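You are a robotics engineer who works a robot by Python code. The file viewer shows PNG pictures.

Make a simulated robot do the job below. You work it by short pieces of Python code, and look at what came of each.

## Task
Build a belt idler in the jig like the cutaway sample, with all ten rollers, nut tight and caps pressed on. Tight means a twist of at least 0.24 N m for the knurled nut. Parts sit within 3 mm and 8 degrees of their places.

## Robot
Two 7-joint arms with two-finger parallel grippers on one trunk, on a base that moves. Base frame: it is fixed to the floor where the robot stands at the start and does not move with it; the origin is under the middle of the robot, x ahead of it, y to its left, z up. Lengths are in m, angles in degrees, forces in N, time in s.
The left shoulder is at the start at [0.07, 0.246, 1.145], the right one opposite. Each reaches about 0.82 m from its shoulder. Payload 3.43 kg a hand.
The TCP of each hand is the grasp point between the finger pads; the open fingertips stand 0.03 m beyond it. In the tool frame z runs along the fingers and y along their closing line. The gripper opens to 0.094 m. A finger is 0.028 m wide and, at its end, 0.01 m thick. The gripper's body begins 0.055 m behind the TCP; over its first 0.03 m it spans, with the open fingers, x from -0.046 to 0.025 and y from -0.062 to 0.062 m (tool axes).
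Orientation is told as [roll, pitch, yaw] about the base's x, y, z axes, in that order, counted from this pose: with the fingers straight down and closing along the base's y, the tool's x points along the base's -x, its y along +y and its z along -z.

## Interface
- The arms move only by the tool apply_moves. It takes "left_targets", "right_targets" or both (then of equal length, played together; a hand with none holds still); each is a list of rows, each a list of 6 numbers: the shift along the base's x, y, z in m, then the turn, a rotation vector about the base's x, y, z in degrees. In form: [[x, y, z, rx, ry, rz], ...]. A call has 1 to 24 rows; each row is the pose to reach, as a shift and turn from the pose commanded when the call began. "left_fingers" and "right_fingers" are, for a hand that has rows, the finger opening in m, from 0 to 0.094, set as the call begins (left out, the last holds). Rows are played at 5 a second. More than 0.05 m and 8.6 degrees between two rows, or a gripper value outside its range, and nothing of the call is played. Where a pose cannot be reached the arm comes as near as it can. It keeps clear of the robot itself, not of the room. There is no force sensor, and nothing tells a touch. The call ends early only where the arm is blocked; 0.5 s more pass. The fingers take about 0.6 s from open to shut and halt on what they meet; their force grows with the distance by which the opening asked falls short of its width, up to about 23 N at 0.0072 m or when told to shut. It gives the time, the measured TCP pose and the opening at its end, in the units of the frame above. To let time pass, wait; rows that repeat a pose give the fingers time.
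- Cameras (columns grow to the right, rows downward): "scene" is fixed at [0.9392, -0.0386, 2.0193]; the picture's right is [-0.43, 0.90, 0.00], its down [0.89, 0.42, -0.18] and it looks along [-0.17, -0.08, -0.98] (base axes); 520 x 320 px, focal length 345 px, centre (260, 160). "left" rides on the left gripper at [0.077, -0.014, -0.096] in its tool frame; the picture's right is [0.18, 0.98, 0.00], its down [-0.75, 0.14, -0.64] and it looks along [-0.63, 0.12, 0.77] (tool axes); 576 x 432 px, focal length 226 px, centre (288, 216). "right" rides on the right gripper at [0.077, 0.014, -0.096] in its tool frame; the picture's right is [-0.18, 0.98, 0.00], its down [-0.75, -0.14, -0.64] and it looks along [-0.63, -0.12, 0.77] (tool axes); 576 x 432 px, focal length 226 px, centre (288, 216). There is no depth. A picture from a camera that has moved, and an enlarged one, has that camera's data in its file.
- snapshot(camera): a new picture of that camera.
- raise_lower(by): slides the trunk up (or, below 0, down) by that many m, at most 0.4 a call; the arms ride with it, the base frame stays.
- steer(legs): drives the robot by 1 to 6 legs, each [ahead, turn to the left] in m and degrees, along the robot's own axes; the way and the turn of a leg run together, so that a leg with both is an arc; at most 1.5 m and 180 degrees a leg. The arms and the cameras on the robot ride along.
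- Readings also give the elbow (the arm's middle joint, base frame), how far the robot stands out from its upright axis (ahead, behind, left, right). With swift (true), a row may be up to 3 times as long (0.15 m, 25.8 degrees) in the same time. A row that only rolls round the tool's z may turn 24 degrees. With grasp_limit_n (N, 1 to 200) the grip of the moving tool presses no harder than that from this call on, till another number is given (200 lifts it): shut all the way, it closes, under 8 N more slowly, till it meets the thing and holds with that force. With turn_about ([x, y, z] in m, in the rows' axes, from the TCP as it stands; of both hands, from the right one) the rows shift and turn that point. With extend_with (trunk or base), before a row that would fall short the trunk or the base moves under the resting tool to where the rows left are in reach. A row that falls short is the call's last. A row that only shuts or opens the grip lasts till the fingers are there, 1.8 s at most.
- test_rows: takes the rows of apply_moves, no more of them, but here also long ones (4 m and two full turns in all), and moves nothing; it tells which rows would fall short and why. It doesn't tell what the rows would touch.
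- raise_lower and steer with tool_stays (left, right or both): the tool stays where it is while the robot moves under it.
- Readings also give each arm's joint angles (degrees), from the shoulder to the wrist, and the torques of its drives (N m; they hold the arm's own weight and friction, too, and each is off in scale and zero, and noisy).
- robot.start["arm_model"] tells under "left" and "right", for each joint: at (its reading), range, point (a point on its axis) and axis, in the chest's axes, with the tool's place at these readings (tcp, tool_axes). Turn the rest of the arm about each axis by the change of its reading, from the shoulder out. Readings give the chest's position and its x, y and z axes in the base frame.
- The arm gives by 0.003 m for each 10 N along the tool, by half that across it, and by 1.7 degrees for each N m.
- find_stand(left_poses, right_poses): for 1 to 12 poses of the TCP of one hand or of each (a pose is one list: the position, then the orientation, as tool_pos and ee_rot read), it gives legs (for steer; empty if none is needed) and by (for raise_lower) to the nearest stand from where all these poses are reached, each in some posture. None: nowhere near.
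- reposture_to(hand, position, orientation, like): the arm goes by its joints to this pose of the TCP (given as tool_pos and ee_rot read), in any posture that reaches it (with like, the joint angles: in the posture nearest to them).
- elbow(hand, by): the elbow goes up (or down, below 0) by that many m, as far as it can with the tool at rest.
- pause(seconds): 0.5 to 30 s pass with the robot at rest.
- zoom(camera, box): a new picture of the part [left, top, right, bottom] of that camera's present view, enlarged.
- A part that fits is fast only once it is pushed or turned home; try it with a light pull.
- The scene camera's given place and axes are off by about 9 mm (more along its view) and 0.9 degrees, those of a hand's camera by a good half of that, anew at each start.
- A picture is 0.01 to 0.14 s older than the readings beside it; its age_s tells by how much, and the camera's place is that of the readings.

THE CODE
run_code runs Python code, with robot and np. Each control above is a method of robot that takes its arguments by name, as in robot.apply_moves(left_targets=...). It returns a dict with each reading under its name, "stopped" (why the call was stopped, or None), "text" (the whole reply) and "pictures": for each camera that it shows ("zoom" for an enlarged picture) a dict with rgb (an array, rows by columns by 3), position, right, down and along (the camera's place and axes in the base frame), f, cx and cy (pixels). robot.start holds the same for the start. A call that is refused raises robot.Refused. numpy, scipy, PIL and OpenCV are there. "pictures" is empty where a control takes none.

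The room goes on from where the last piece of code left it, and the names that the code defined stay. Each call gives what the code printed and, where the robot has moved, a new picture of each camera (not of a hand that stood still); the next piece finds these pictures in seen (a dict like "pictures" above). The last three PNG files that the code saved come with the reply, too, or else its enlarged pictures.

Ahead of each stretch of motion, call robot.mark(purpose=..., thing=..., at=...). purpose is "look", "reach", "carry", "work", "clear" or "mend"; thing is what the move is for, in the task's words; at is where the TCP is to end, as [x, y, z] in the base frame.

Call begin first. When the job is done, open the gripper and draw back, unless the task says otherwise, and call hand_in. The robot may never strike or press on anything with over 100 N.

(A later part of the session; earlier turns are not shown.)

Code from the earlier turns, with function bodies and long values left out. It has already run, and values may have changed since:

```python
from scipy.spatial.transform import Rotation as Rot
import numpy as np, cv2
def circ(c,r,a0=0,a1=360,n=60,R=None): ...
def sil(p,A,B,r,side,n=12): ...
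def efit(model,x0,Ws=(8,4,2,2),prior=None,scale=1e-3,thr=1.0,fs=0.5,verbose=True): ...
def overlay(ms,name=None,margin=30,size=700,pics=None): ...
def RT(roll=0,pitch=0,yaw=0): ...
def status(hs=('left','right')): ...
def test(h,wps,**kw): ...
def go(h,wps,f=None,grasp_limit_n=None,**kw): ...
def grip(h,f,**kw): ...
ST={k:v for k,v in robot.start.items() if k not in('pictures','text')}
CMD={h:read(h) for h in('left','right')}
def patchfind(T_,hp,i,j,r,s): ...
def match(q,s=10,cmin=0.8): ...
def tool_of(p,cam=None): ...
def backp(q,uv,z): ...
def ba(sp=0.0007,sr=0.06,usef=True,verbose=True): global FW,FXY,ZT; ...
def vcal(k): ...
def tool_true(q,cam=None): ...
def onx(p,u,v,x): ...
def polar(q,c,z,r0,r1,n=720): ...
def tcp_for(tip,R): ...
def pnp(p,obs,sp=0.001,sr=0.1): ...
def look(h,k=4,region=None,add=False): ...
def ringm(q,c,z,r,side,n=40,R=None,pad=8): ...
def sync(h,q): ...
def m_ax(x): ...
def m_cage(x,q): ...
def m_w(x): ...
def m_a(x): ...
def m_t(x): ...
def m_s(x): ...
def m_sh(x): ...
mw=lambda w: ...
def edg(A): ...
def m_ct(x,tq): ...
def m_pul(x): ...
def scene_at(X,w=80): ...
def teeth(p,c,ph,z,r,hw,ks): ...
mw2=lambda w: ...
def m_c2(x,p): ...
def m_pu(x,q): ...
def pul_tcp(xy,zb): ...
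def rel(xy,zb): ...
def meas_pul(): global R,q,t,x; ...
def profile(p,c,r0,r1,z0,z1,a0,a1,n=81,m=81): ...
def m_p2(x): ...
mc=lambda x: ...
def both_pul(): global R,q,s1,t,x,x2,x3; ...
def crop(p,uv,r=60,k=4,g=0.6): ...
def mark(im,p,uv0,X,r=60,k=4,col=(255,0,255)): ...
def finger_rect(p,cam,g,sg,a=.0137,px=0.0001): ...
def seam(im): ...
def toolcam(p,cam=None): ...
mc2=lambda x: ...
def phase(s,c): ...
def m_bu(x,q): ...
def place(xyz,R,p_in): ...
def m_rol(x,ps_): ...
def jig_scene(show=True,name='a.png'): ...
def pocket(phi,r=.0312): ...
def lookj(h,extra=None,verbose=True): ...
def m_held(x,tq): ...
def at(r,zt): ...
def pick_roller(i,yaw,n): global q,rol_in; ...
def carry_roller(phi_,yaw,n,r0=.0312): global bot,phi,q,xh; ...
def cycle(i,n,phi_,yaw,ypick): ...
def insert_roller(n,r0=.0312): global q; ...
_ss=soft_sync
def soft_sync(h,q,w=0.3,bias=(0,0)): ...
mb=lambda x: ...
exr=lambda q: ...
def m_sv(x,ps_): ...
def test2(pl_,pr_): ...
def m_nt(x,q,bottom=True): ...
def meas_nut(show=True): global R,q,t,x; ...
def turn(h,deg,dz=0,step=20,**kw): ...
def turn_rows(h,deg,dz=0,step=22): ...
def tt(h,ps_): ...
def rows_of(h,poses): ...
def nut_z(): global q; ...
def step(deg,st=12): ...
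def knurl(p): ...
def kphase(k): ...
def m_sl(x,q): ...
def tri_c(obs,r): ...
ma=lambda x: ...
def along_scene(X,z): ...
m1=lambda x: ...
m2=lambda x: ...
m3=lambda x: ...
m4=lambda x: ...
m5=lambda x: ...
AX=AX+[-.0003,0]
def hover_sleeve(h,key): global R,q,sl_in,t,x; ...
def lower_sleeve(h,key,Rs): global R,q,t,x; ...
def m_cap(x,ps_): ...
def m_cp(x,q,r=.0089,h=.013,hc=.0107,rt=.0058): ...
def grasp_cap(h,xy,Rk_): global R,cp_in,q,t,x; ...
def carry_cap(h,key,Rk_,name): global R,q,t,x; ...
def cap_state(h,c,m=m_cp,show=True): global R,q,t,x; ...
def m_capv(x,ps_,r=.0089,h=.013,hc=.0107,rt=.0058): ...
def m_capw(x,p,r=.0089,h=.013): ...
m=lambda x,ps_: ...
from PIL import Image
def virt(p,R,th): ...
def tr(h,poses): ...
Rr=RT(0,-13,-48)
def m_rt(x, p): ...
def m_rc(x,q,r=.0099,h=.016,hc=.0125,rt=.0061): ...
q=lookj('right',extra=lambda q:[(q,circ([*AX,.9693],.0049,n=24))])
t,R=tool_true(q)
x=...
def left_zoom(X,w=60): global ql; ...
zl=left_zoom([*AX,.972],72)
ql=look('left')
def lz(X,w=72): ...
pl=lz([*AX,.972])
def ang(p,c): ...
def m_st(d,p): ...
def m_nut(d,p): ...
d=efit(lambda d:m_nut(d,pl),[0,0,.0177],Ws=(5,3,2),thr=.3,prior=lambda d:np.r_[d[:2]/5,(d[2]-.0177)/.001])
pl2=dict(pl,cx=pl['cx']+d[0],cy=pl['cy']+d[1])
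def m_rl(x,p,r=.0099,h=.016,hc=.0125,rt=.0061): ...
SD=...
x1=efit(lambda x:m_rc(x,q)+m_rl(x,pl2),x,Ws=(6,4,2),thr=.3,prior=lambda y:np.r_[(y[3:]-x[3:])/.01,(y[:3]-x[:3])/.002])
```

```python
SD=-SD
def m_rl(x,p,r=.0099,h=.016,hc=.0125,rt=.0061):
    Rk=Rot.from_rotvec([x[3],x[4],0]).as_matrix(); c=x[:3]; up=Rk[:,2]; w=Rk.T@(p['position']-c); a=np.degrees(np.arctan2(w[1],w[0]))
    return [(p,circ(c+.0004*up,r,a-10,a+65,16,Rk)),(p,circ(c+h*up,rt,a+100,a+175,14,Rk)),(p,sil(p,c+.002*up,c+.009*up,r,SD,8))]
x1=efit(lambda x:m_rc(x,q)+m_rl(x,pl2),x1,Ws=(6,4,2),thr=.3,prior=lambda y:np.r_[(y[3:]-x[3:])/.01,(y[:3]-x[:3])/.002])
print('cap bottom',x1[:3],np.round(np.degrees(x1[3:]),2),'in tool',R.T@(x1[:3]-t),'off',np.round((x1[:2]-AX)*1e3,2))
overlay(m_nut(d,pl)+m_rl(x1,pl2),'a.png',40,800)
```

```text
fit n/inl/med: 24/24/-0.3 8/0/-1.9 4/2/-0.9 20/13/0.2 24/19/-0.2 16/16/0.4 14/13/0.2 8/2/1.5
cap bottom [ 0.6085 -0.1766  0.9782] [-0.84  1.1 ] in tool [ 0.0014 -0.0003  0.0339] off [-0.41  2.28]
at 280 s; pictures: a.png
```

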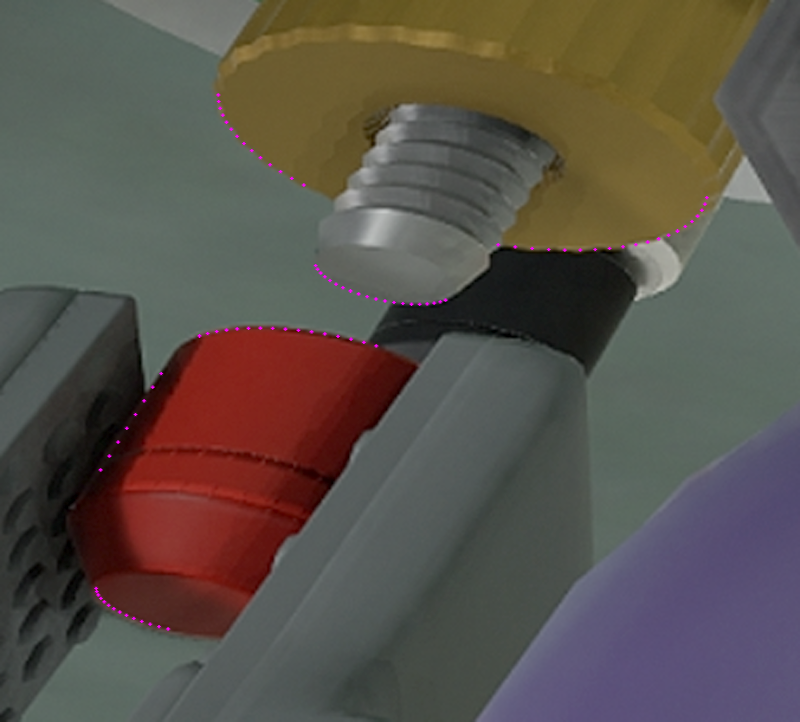

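```python
cp_in=np.array([.0014,-.0002,.0339])
_ss('right',q,.78,(0,0))
robot.mark(purpose='carry',thing='red cap',at=[float(v) for v in place([*AX,.9665],Rr,cp_in)])
r=go('right',[(place([*AX,.9693+.003],Rr,cp_in),Rr),(place([*AX,.9665],Rr,cp_in),Rr)],blend=.002,acc=.004); status(['right'])
def rc_state():
    global q,t,R,x1,pl2
    q=look('right'); t,R=tool_true(q); c0=t+R@cp_in
    p_=lz([*AX,.972]); pl2=dict(p_,cx=p_['cx']+d[0],cy=p_['cy']+d[1])
    x1=efit(lambda x:m_rc(x,q)+m_rl(x,pl2),[*c0,0,0],Ws=(8,4,2),thr=.3,prior=lambda y:np.r_[y[3:]/.015,(y[:3]-c0)/.001])
    print('cap bottom',x1[:3],np.round(np.degrees(x1[3:]),2),'in tool',R.T@(x1[:3]-t),'off',np.round((x1[:2]-AX)*1e3,2),'tq',ST['right_joint torques'])
    overlay(m_rl(x1,pl2),'a.png',110,800); overlay(m_rc(x1,q),'b.png',110,600)
rc_state()
```

```text
right pos [ 0.6028 -0.1739  1.0018] rot [0.3, -13.0, -48.1] gap 0.0193 | read-cmd mm [-2.1  0.2  2. ] deg [ 0.2  -0.22 -0.03]
   q [121.2, 33.4, 67.1, 116.6, 71.8, 104.2, -62.8] tq [11.31, -0.22, 5.89, -2.48, -0.19, -0.09, -0.03] elbow [0.6073, -0.4639, 1.2611]
   clock 281.2 chest [0.1743, -0.2507, 1.1388] base [0.1737, -0.251, 25.6]
right specks 25 med 0.13 e [-0.38  1.71  0.2  -0.08  0.1   0.01] sd [0.18 0.09 0.12 0.01 0.02 0.02]
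   tool [ 0.6047 -0.1731  1.0009] [  0.2  -13.04 -48.11] minus cmd [-0.19  0.96  1.04] [ 0.1  -0.18 -0.06]
  fit n/inl/med: 24/18/-0.1 7/4/0.2 7/3/-0.9 20/13/0.1 24/20/-0.2 16/6/1.3 12/12/0.1 8/5/0.7
cap bottom [ 0.6086 -0.1782  0.9676] [-0.8   1.41] in tool [ 0.0013 -0.0006  0.0339] off [-0.31  0.71] tq [11.31, -0.22, 5.89, -2.48, -0.19, -0.09, -0.03]
at 281 s; pictures: scene, right, a.png, b.png
```

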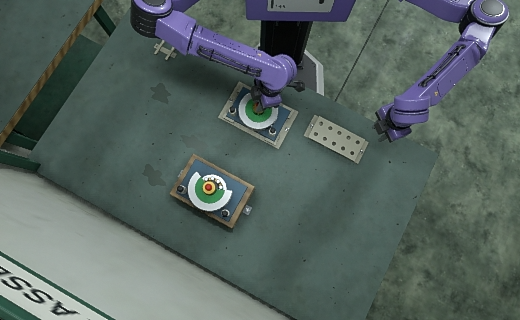

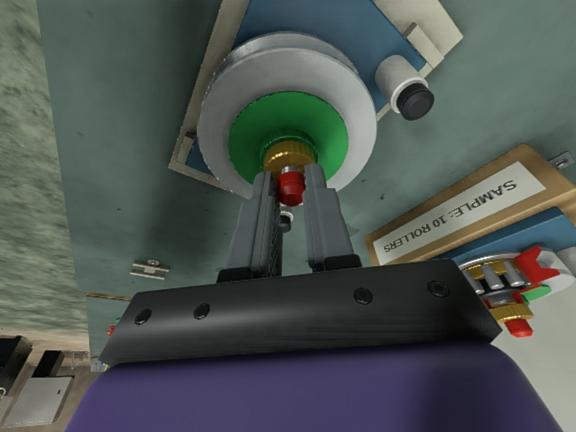

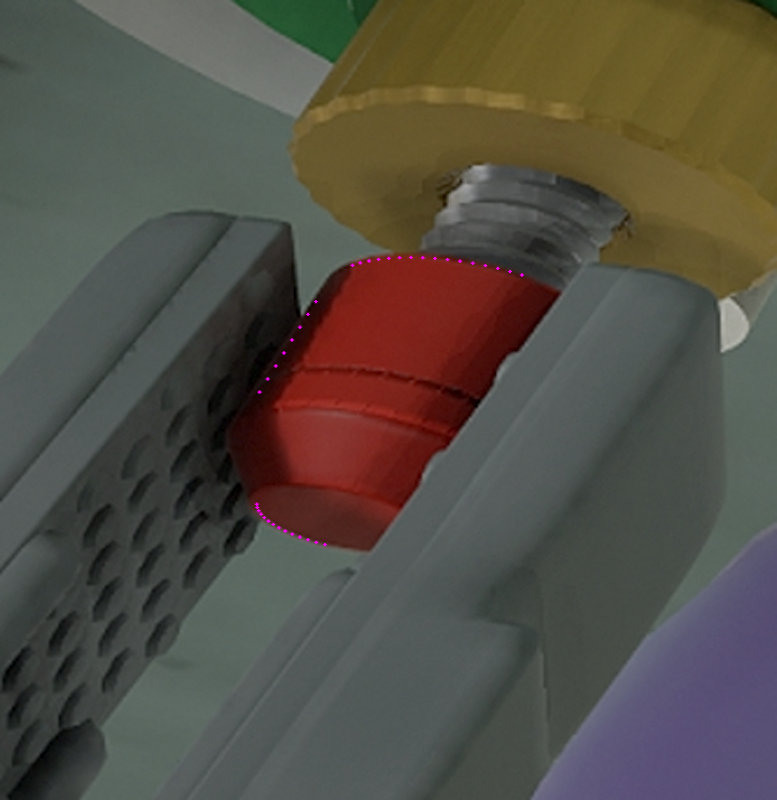

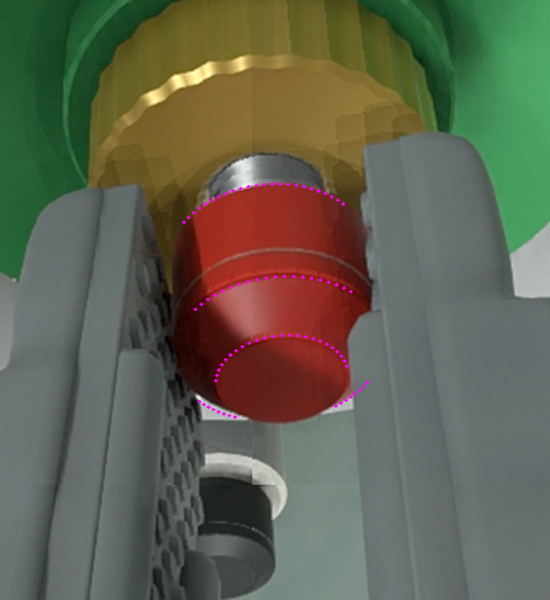

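```python
c0,R0=CMD['right']; corr=np.array([.0002,-.0006,0]); dirh=np.array([.669,-.743,0])
seat=place([*AX,.960],Rr,cp_in)+corr
robot.mark(purpose='work',thing='red cap',at=[float(v) for v in seat])
r=go('right',[(seat+[0,0,.002],Rr),(seat+.0006*dirh-[0,0,.008],Rr)],blend=.001,acc=.003); print(r['stopped']); status(['right'])
rc_state()
```

```text
None
right pos [ 0.6031 -0.1769  0.9919] rot [0.6, -13.2, -48.2] gap 0.0193 | read-cmd mm [-2.4 -1.7  6.6] deg [ 0.24 -0.57 -0.06]
   q [120.3, 33.4, 66.5, 116.9, 71.0, 103.2, -61.8] tq [6.41, -1.3, 1.78, 0.08, 0.59, -0.37, 0.01] elbow [0.6093, -0.4693, 1.2576]
   clock 282.3 chest [0.1738, -0.2519, 1.1392] base [0.1737, -0.251, 25.6]
right specks 22 med 0.12 e [ 0.55  1.21 -0.29 -0.1   0.12 -0.04] sd [0.19 0.08 0.11 0.01 0.03 0.02]
   tool [ 0.6043 -0.1743  0.9929] [  0.42 -13.2  -48.2 ] minus cmd [-1.16  0.9   7.56] [ 0.12 -0.44 -0.1 ]
  fit n/inl/med: 24/24/0.1 8/8/0.2 7/5/-0.7 20/15/0.3 24/17/-0.4 16/10/-0.2 14/8/-0.5 8/4/-1.1
cap bottom [ 0.6092 -0.1797  0.9585] [0.65 0.78] in tool [ 0.0007 -0.0002  0.0352] off [ 0.33 -0.82] tq [6.41, -1.3, 1.78, 0.08, 0.59, -0.37, 0.01]
at 282 s; pictures: scene, right, a.png, b.png
```

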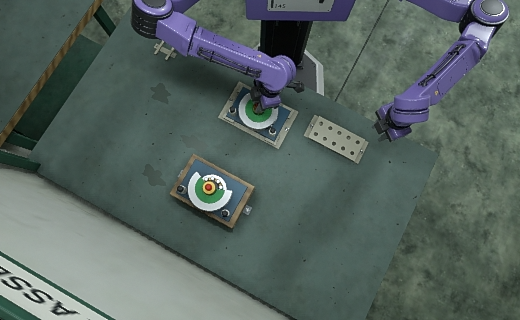

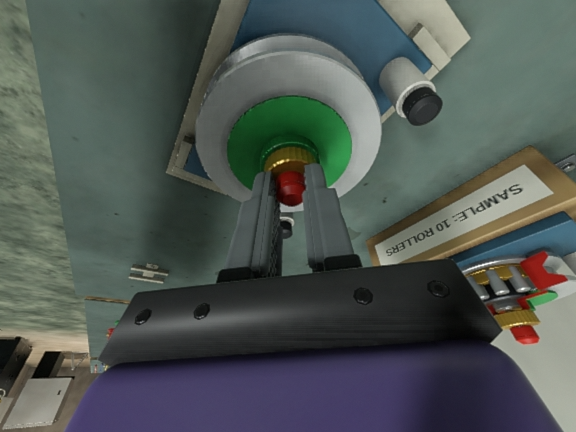

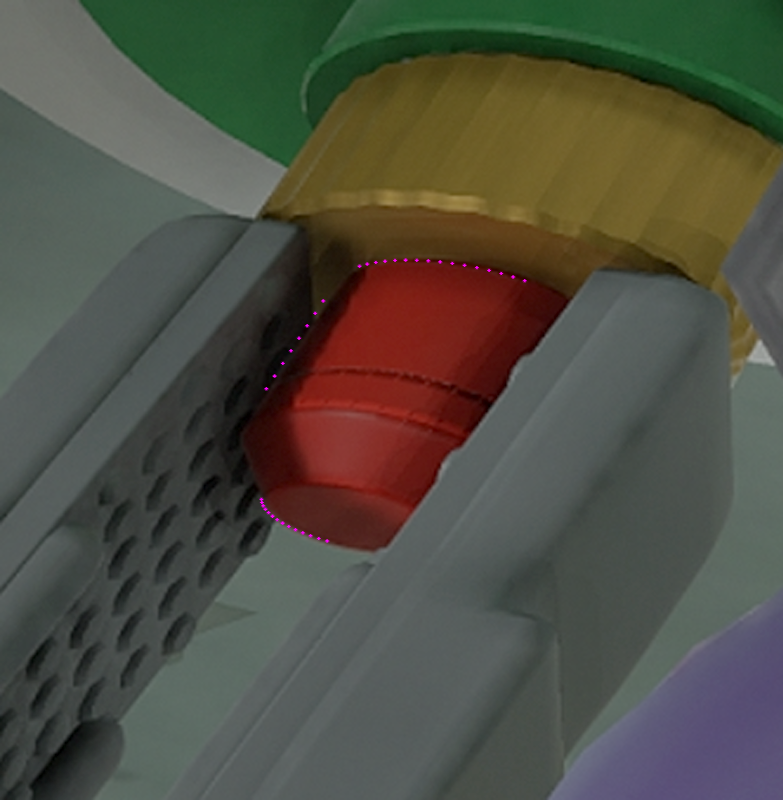

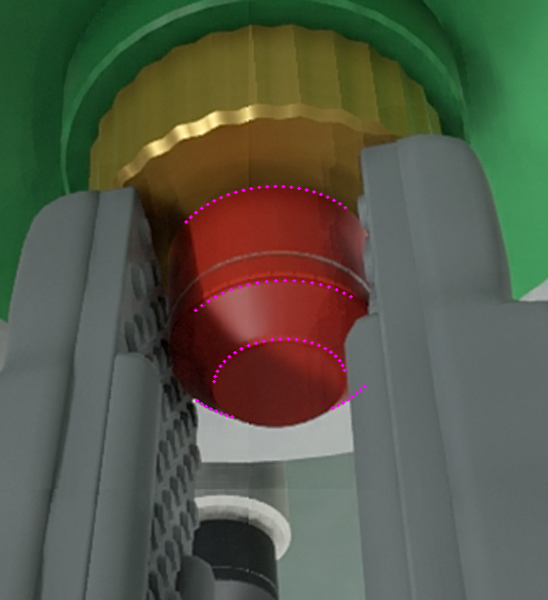

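```python
zb0=x1[2]; t_press=t.copy()
robot.mark(purpose='work',thing='red cap',at=[float(v) for v in t_press])
pull=np.array([seat[0],seat[1],t_press[2]+.0027])
r=go('right',[(pull,Rr)],acc=.004); status(['right'])
rc_state(); print('cap rose by',(x1[2]-zb0)*1e3,'tool rose by',(t[2]-t_press[2])*1e3)
```

```text
right pos [ 0.6031 -0.1751  0.9931] rot [0.2, -13.1, -48.1] gap 0.0193 | read-cmd mm [-2.  -0.4 -2.5] deg [ 0.06 -0.21 -0.05]
   q [120.6, 33.5, 66.6, 116.9, 71.4, 103.4, -62.2] tq [14.09, 0.15, 7.32, -2.67, -0.01, 0.25, -0.04] elbow [0.6064, -0.4655, 1.2593]
   clock 283.1 chest [0.176, -0.2492, 1.1391] base [0.1737, -0.251, 25.6]
right specks 20 med 0.11 e [ 0.16  0.02  0.6   0.04 -0.06 -0.09] sd [0.19 0.11 0.15 0.01 0.02 0.02]
   tool [ 0.605  -0.1742  0.9934] [  0.19 -13.07 -48.08] minus cmd [-0.01  0.55 -2.18] [ 0.08 -0.19 -0.04]
  fit n/inl/med: 24/24/-0.1 8/0/-1.8 8/5/-0.9 20/14/0.4 23/20/-0.2 16/5/1.9 12/12/0.2 8/1/1.9
cap bottom [ 0.609  -0.179   0.9602] [-0.25  1.48] in tool [ 0.0014 -0.0004  0.0338] off [ 0.15 -0.11] tq [14.09, 0.15, 7.32, -2.67, -0.01, 0.25, -0.04]
cap rose by 1.7523488518041974 tool rose by 0.5188390100099305
at 283 s; pictures: scene, a.png, b.png
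```

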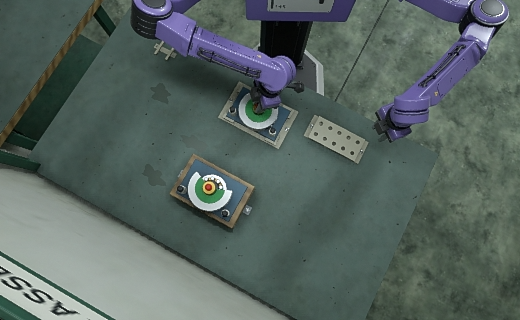

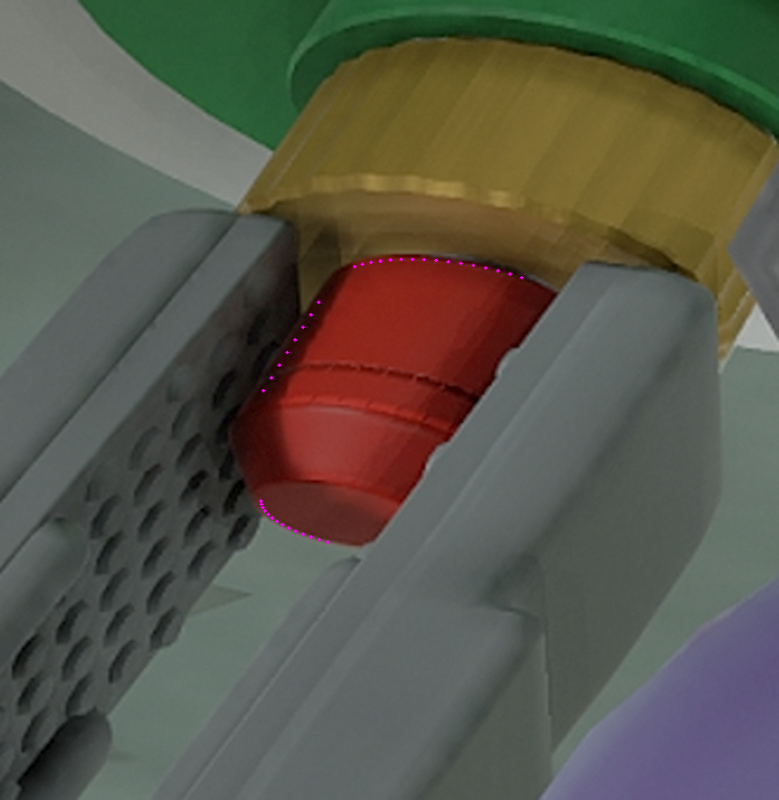

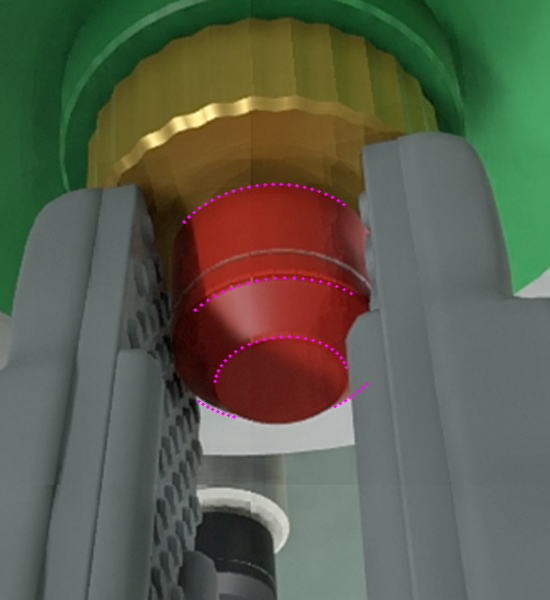

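```python
def rel_state(name='a.png'):
    p_=lz([*AX,.965])
    def mm(y):
        p2=dict(p_,cx=p_['cx']+y[0],cy=p_['cy']+y[1]); a=ang(p_,[*AX,.96])
        return [(p2,circ([*AX,.959-.0004],.0176,a-25,a+50,30)),(p2,circ([*AX,.947],.0176,a-25,a+50,30))][:1]+m_rl(np.array([*AX,y[2],0,0]),p2)
    y=efit(mm,[d[0],d[1],.960],Ws=(10,5,2),thr=.3,prior=lambda y:np.r_[(y[:2]-d[:2])/8,(y[2]-.96)/.003])
    print('shift',y[:2],'cap bottom',y[2]); overlay(mm(y),name,80,700); return p_,y
pA,yA=rel_state('a.png')
r=go('right',[(pull+[0,0,.002],Rr)],acc=.004); status(['right'])
pB,yB=rel_state('b.png')
q=look('right'); t,R=tool_true(q); print('tool above press',(t[2]-t_press[2])*1e3)
```

```text
fit n/inl/med: 30/30/-0.0 16/16/-0.1 14/12/-0.1 8/6/0.4
shift [ 1.6692 -2.1428] cap bottom 0.960663760654244
right pos [ 0.6032 -0.1751  0.9932] rot [0.0, -12.9, -48.0] gap 0.0193 | read-cmd mm [-1.9 -0.4 -4.4] deg [ 0.07  0.07 -0.  ]
   q [120.5, 33.6, 66.6, 116.8, 71.6, 103.4, -62.4] tq [15.73, 1.35, 8.65, -4.24, -0.52, 0.37, -0.03] elbow [0.6105, -0.4698, 1.257]
   clock 283.6 chest [0.176, -0.2491, 1.1393] base [0.1737, -0.251, 25.6]
  fit n/inl/med: 30/30/0.0 16/13/-0.3 14/14/-0.1 8/6/0.3
shift [ 0.7629 -3.8818] cap bottom 0.9606825843227219
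right specks 21 med 0.13 e [ 0.2  -0.05  0.52  0.04 -0.1  -0.08] sd [0.19 0.11 0.14 0.01 0.02 0.02]
   tool [ 0.6052 -0.1742  0.9934] [  0.07 -12.97 -48.02] minus cmd [ 0.17  0.5  -4.19] [ 0.07 -0.03 -0.01]
tool above press 0.5086460016289207
at 284 s; pictures: scene, a.png, b.png
```

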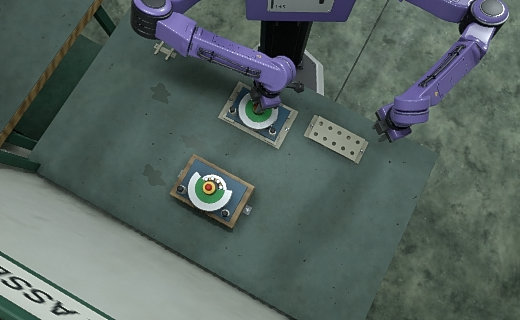

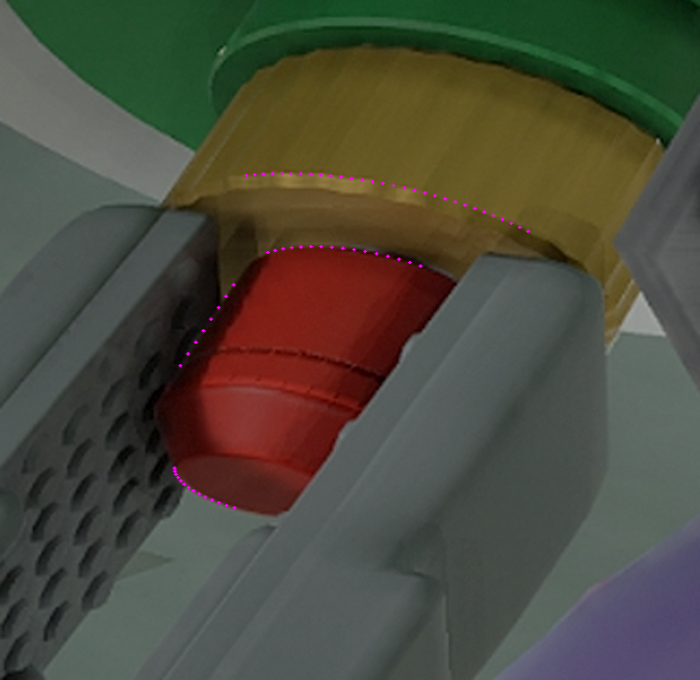

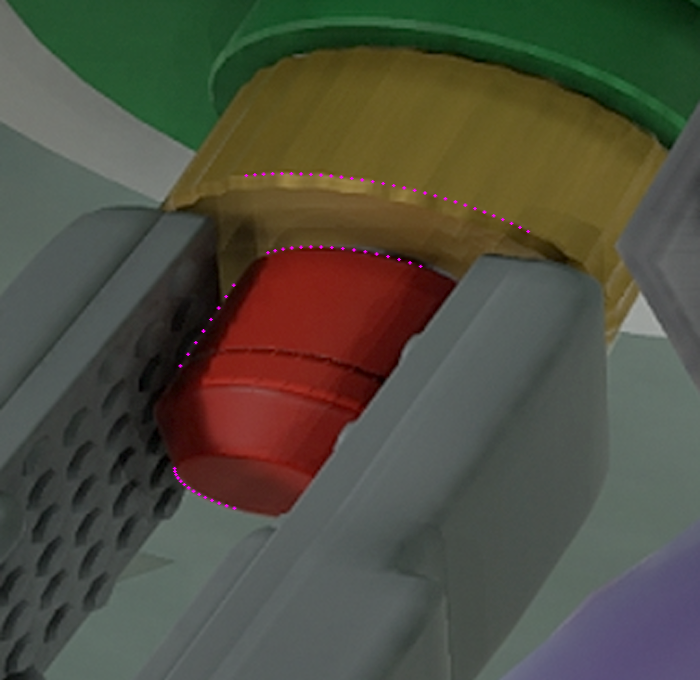

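```python
end=np.array([.62,-.35,1.07]); Re=RT(0,-13,-48)
robot.mark(purpose='clear',thing='red cap',at=[float(v) for v in end])
r=grip('right',0.04)
c0,R0=CMD['right']; wps=[(c0+[0,0,.055],R0),(end,Re)]
test('right',wps,blend=.025)
r=go('right',wps,blend=.025); status()
ql=look('left')
a=scene_at([*AX,.93],110); b=scene_at([0.905,-0.195,1.0],110)
pz=lz([*AX,.93],140)
Image.fromarray(np.vstack([np.array(Image.fromarray(z['rgb']).resize((1040,640),Image.LANCZOS)) for z in (a,b)])).save('a.png')
Image.fromarray(pz['rgb'][::-1,::-1]).resize((1152,864),Image.LANCZOS).save('b.png')
```

```text
right 8 rows: every row is in reach
left pos [0.5305 0.19   1.0311] rot [0.2, -0.1, -41.2] gap 0.0323 | read-cmd mm [-1.5 -0.6  1.4] deg [-0.11 -0.08 -0.03]
   q [108.4, 53.7, 80.3, 100.0, -41.0, -114.1, 16.7] tq [13.02, -1.56, 10.27, -1.36, -0.12, 0.03, -0.04] elbow [0.2079, 0.2772, 1.1951]
right pos [ 0.6182 -0.3509  1.069 ] rot [0.1, -12.7, -48.1] gap 0.0401 | read-cmd mm [-1.8 -0.9 -1. ] deg [ 0.29  0.13 -0.08]
   q [150.0, 70.5, 51.2, 134.8, 62.7, 124.1, -92.6] tq [8.45, -6.06, 5.62, -3.27, -0.29, 0.1, -0.04] elbow [0.5278, -0.6483, 1.2321]
   clock 286.3 chest [0.1756, -0.2494, 1.1395] base [0.1737, -0.251, 25.6]
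left specks 41 med 0.15 e [ 0.99  1.18 -0.45  0.01  0.12 -0.03] sd [0.09 0.07 0.09 0.01 0.02 0.01]
   tool [0.5322 0.1905 1.03  ] [  0.23  -0.01 -41.19] minus cmd [ 0.26 -0.17  0.27] [-0.04 -0.03 -0.03]
at 286 s; pictures: scene, right, a.png, b.png
```

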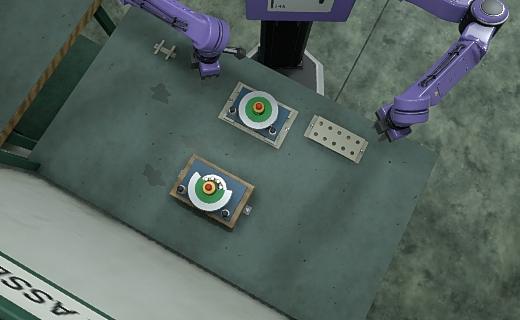

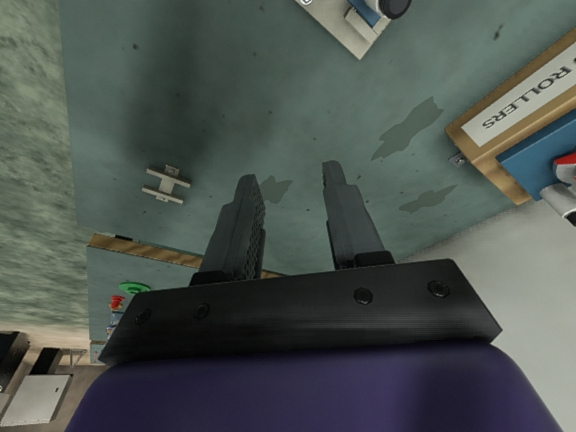

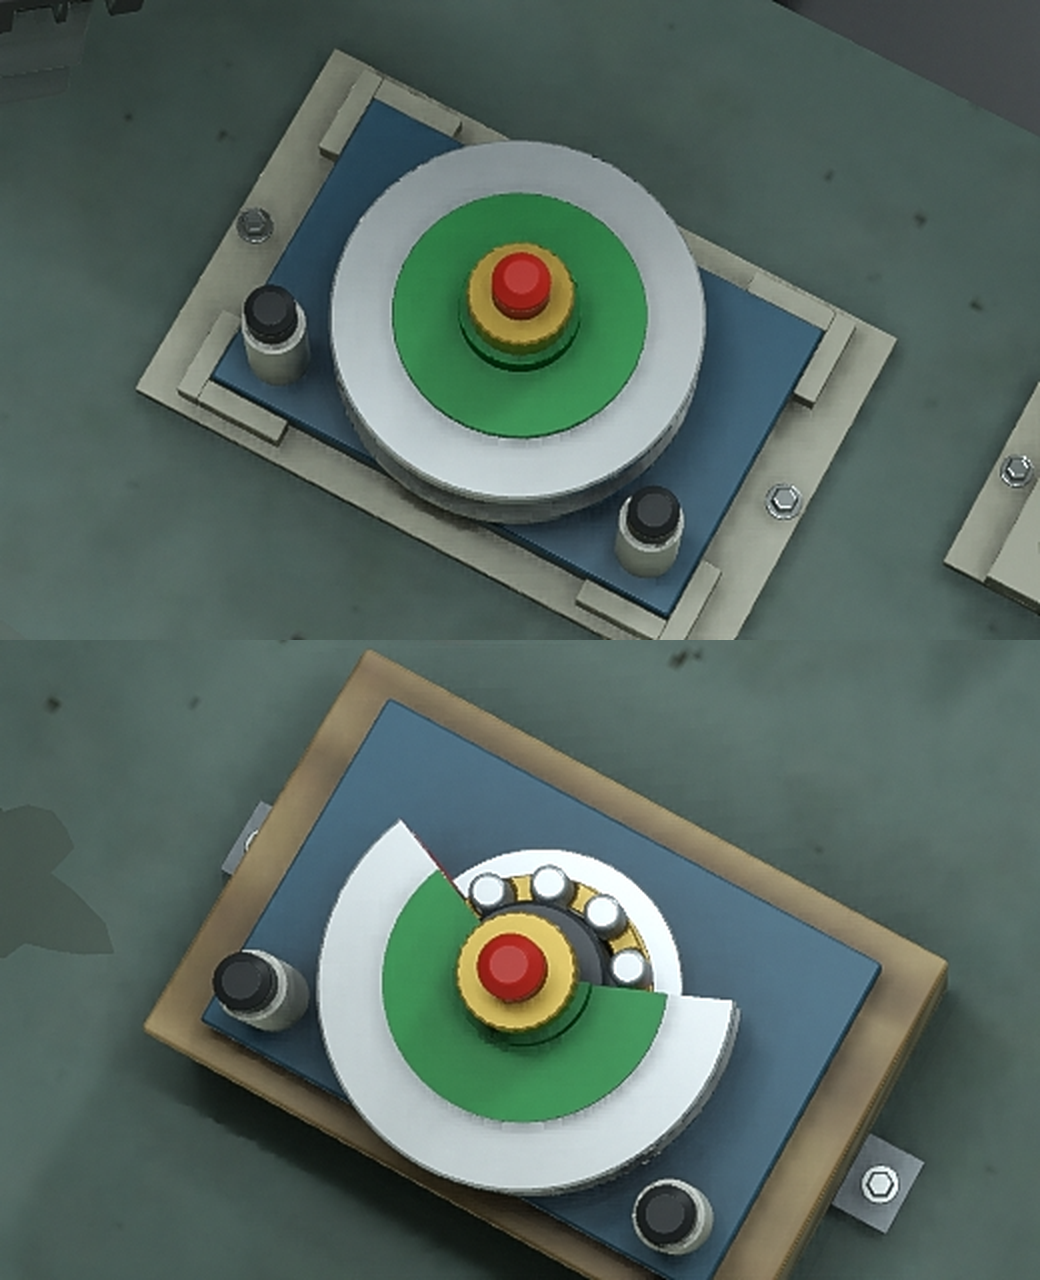

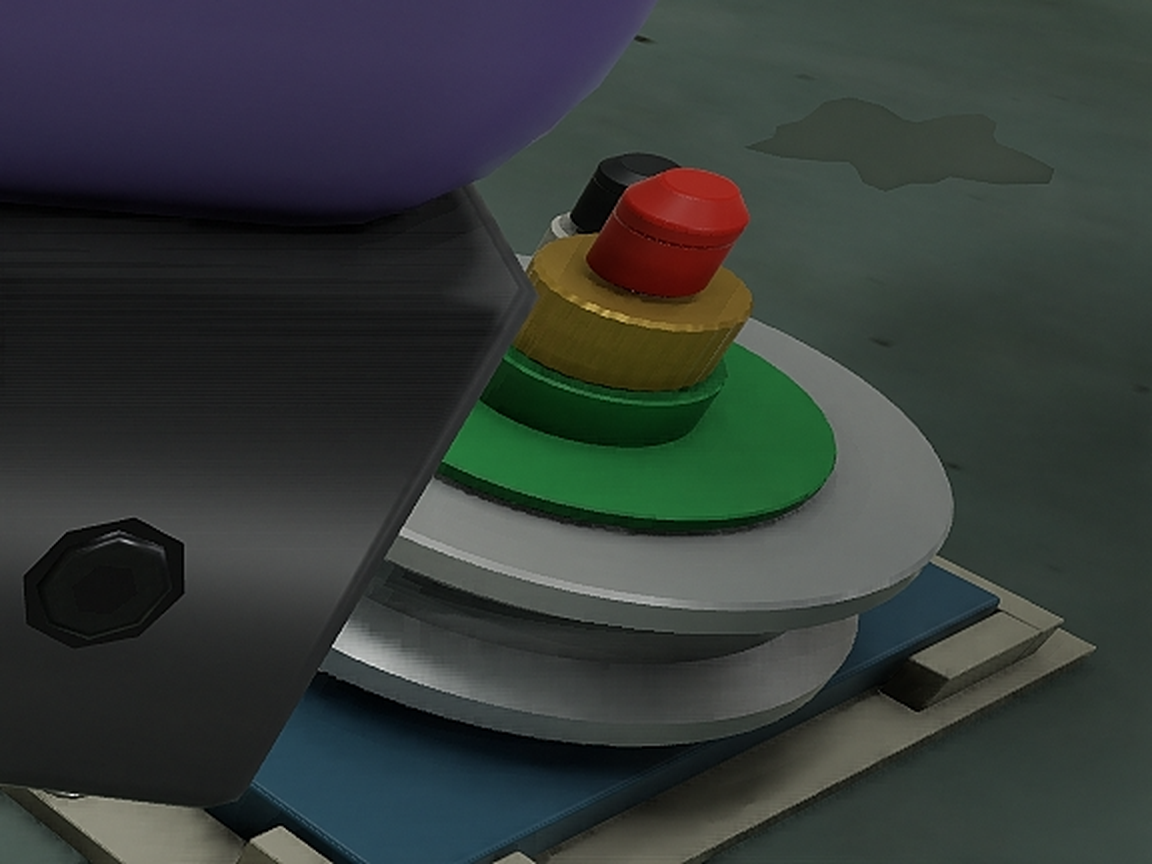

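```python
n=robot.snapshot(camera='scene')['pictures']['scene']['rgb']; s0=robot.start['pictures']['scene']['rgb']
Image.fromarray(np.vstack([np.array(Image.fromarray(z).resize((1430,880),Image.LANCZOS)) for z in (s0,n)])).save('a.png')
pB,yB=rel_state('b.png'); print('red cap top',yB[2]+.016)
```

```text
fit n/inl/med: 30/28/0.0 16/16/0.1 14/14/0.1 8/7/-0.1
shift [ 6.148  -0.9493] cap bottom 0.9605521954272519
red cap top 0.9765521954272519
at 286 s; pictures: a.png, b.png
```

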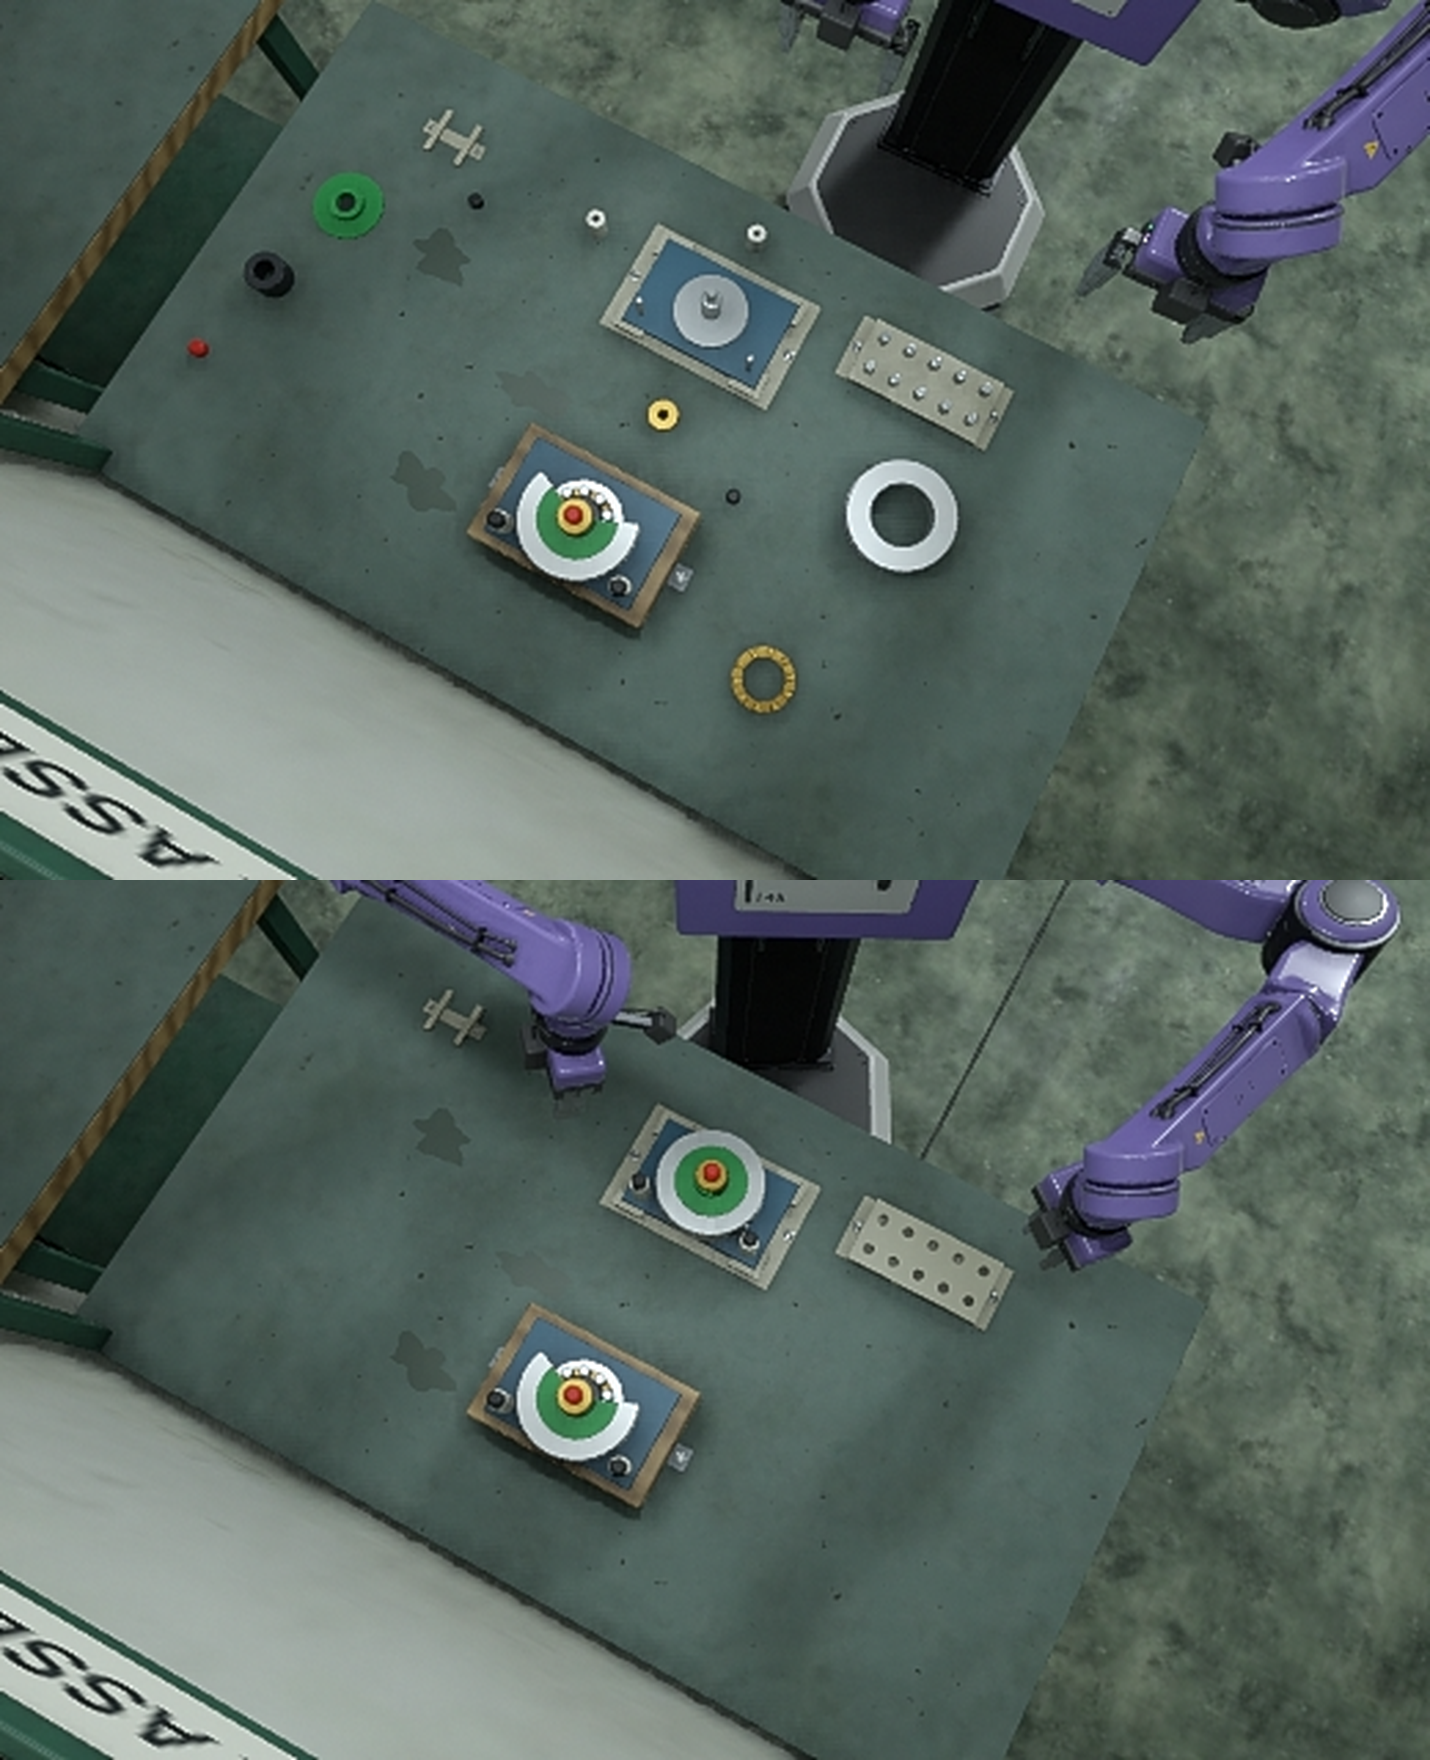

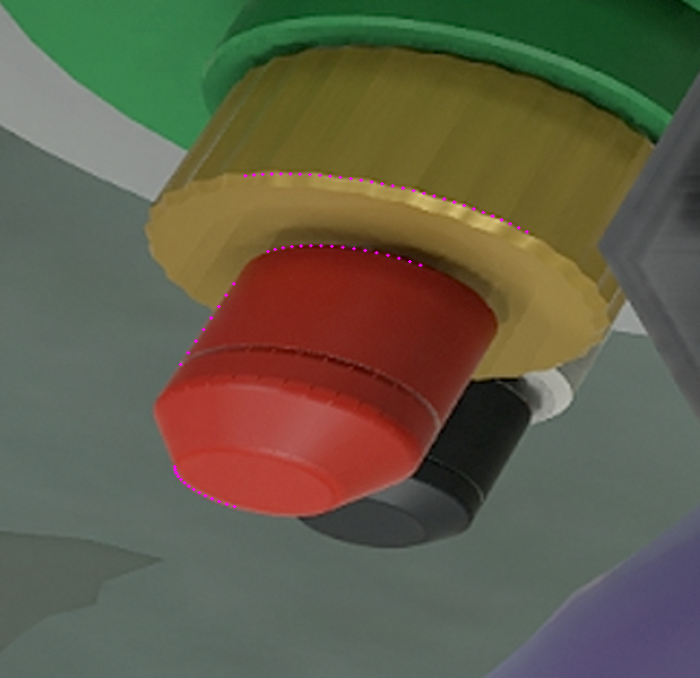

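Request:
hand_in()

```text
Handed in.
```

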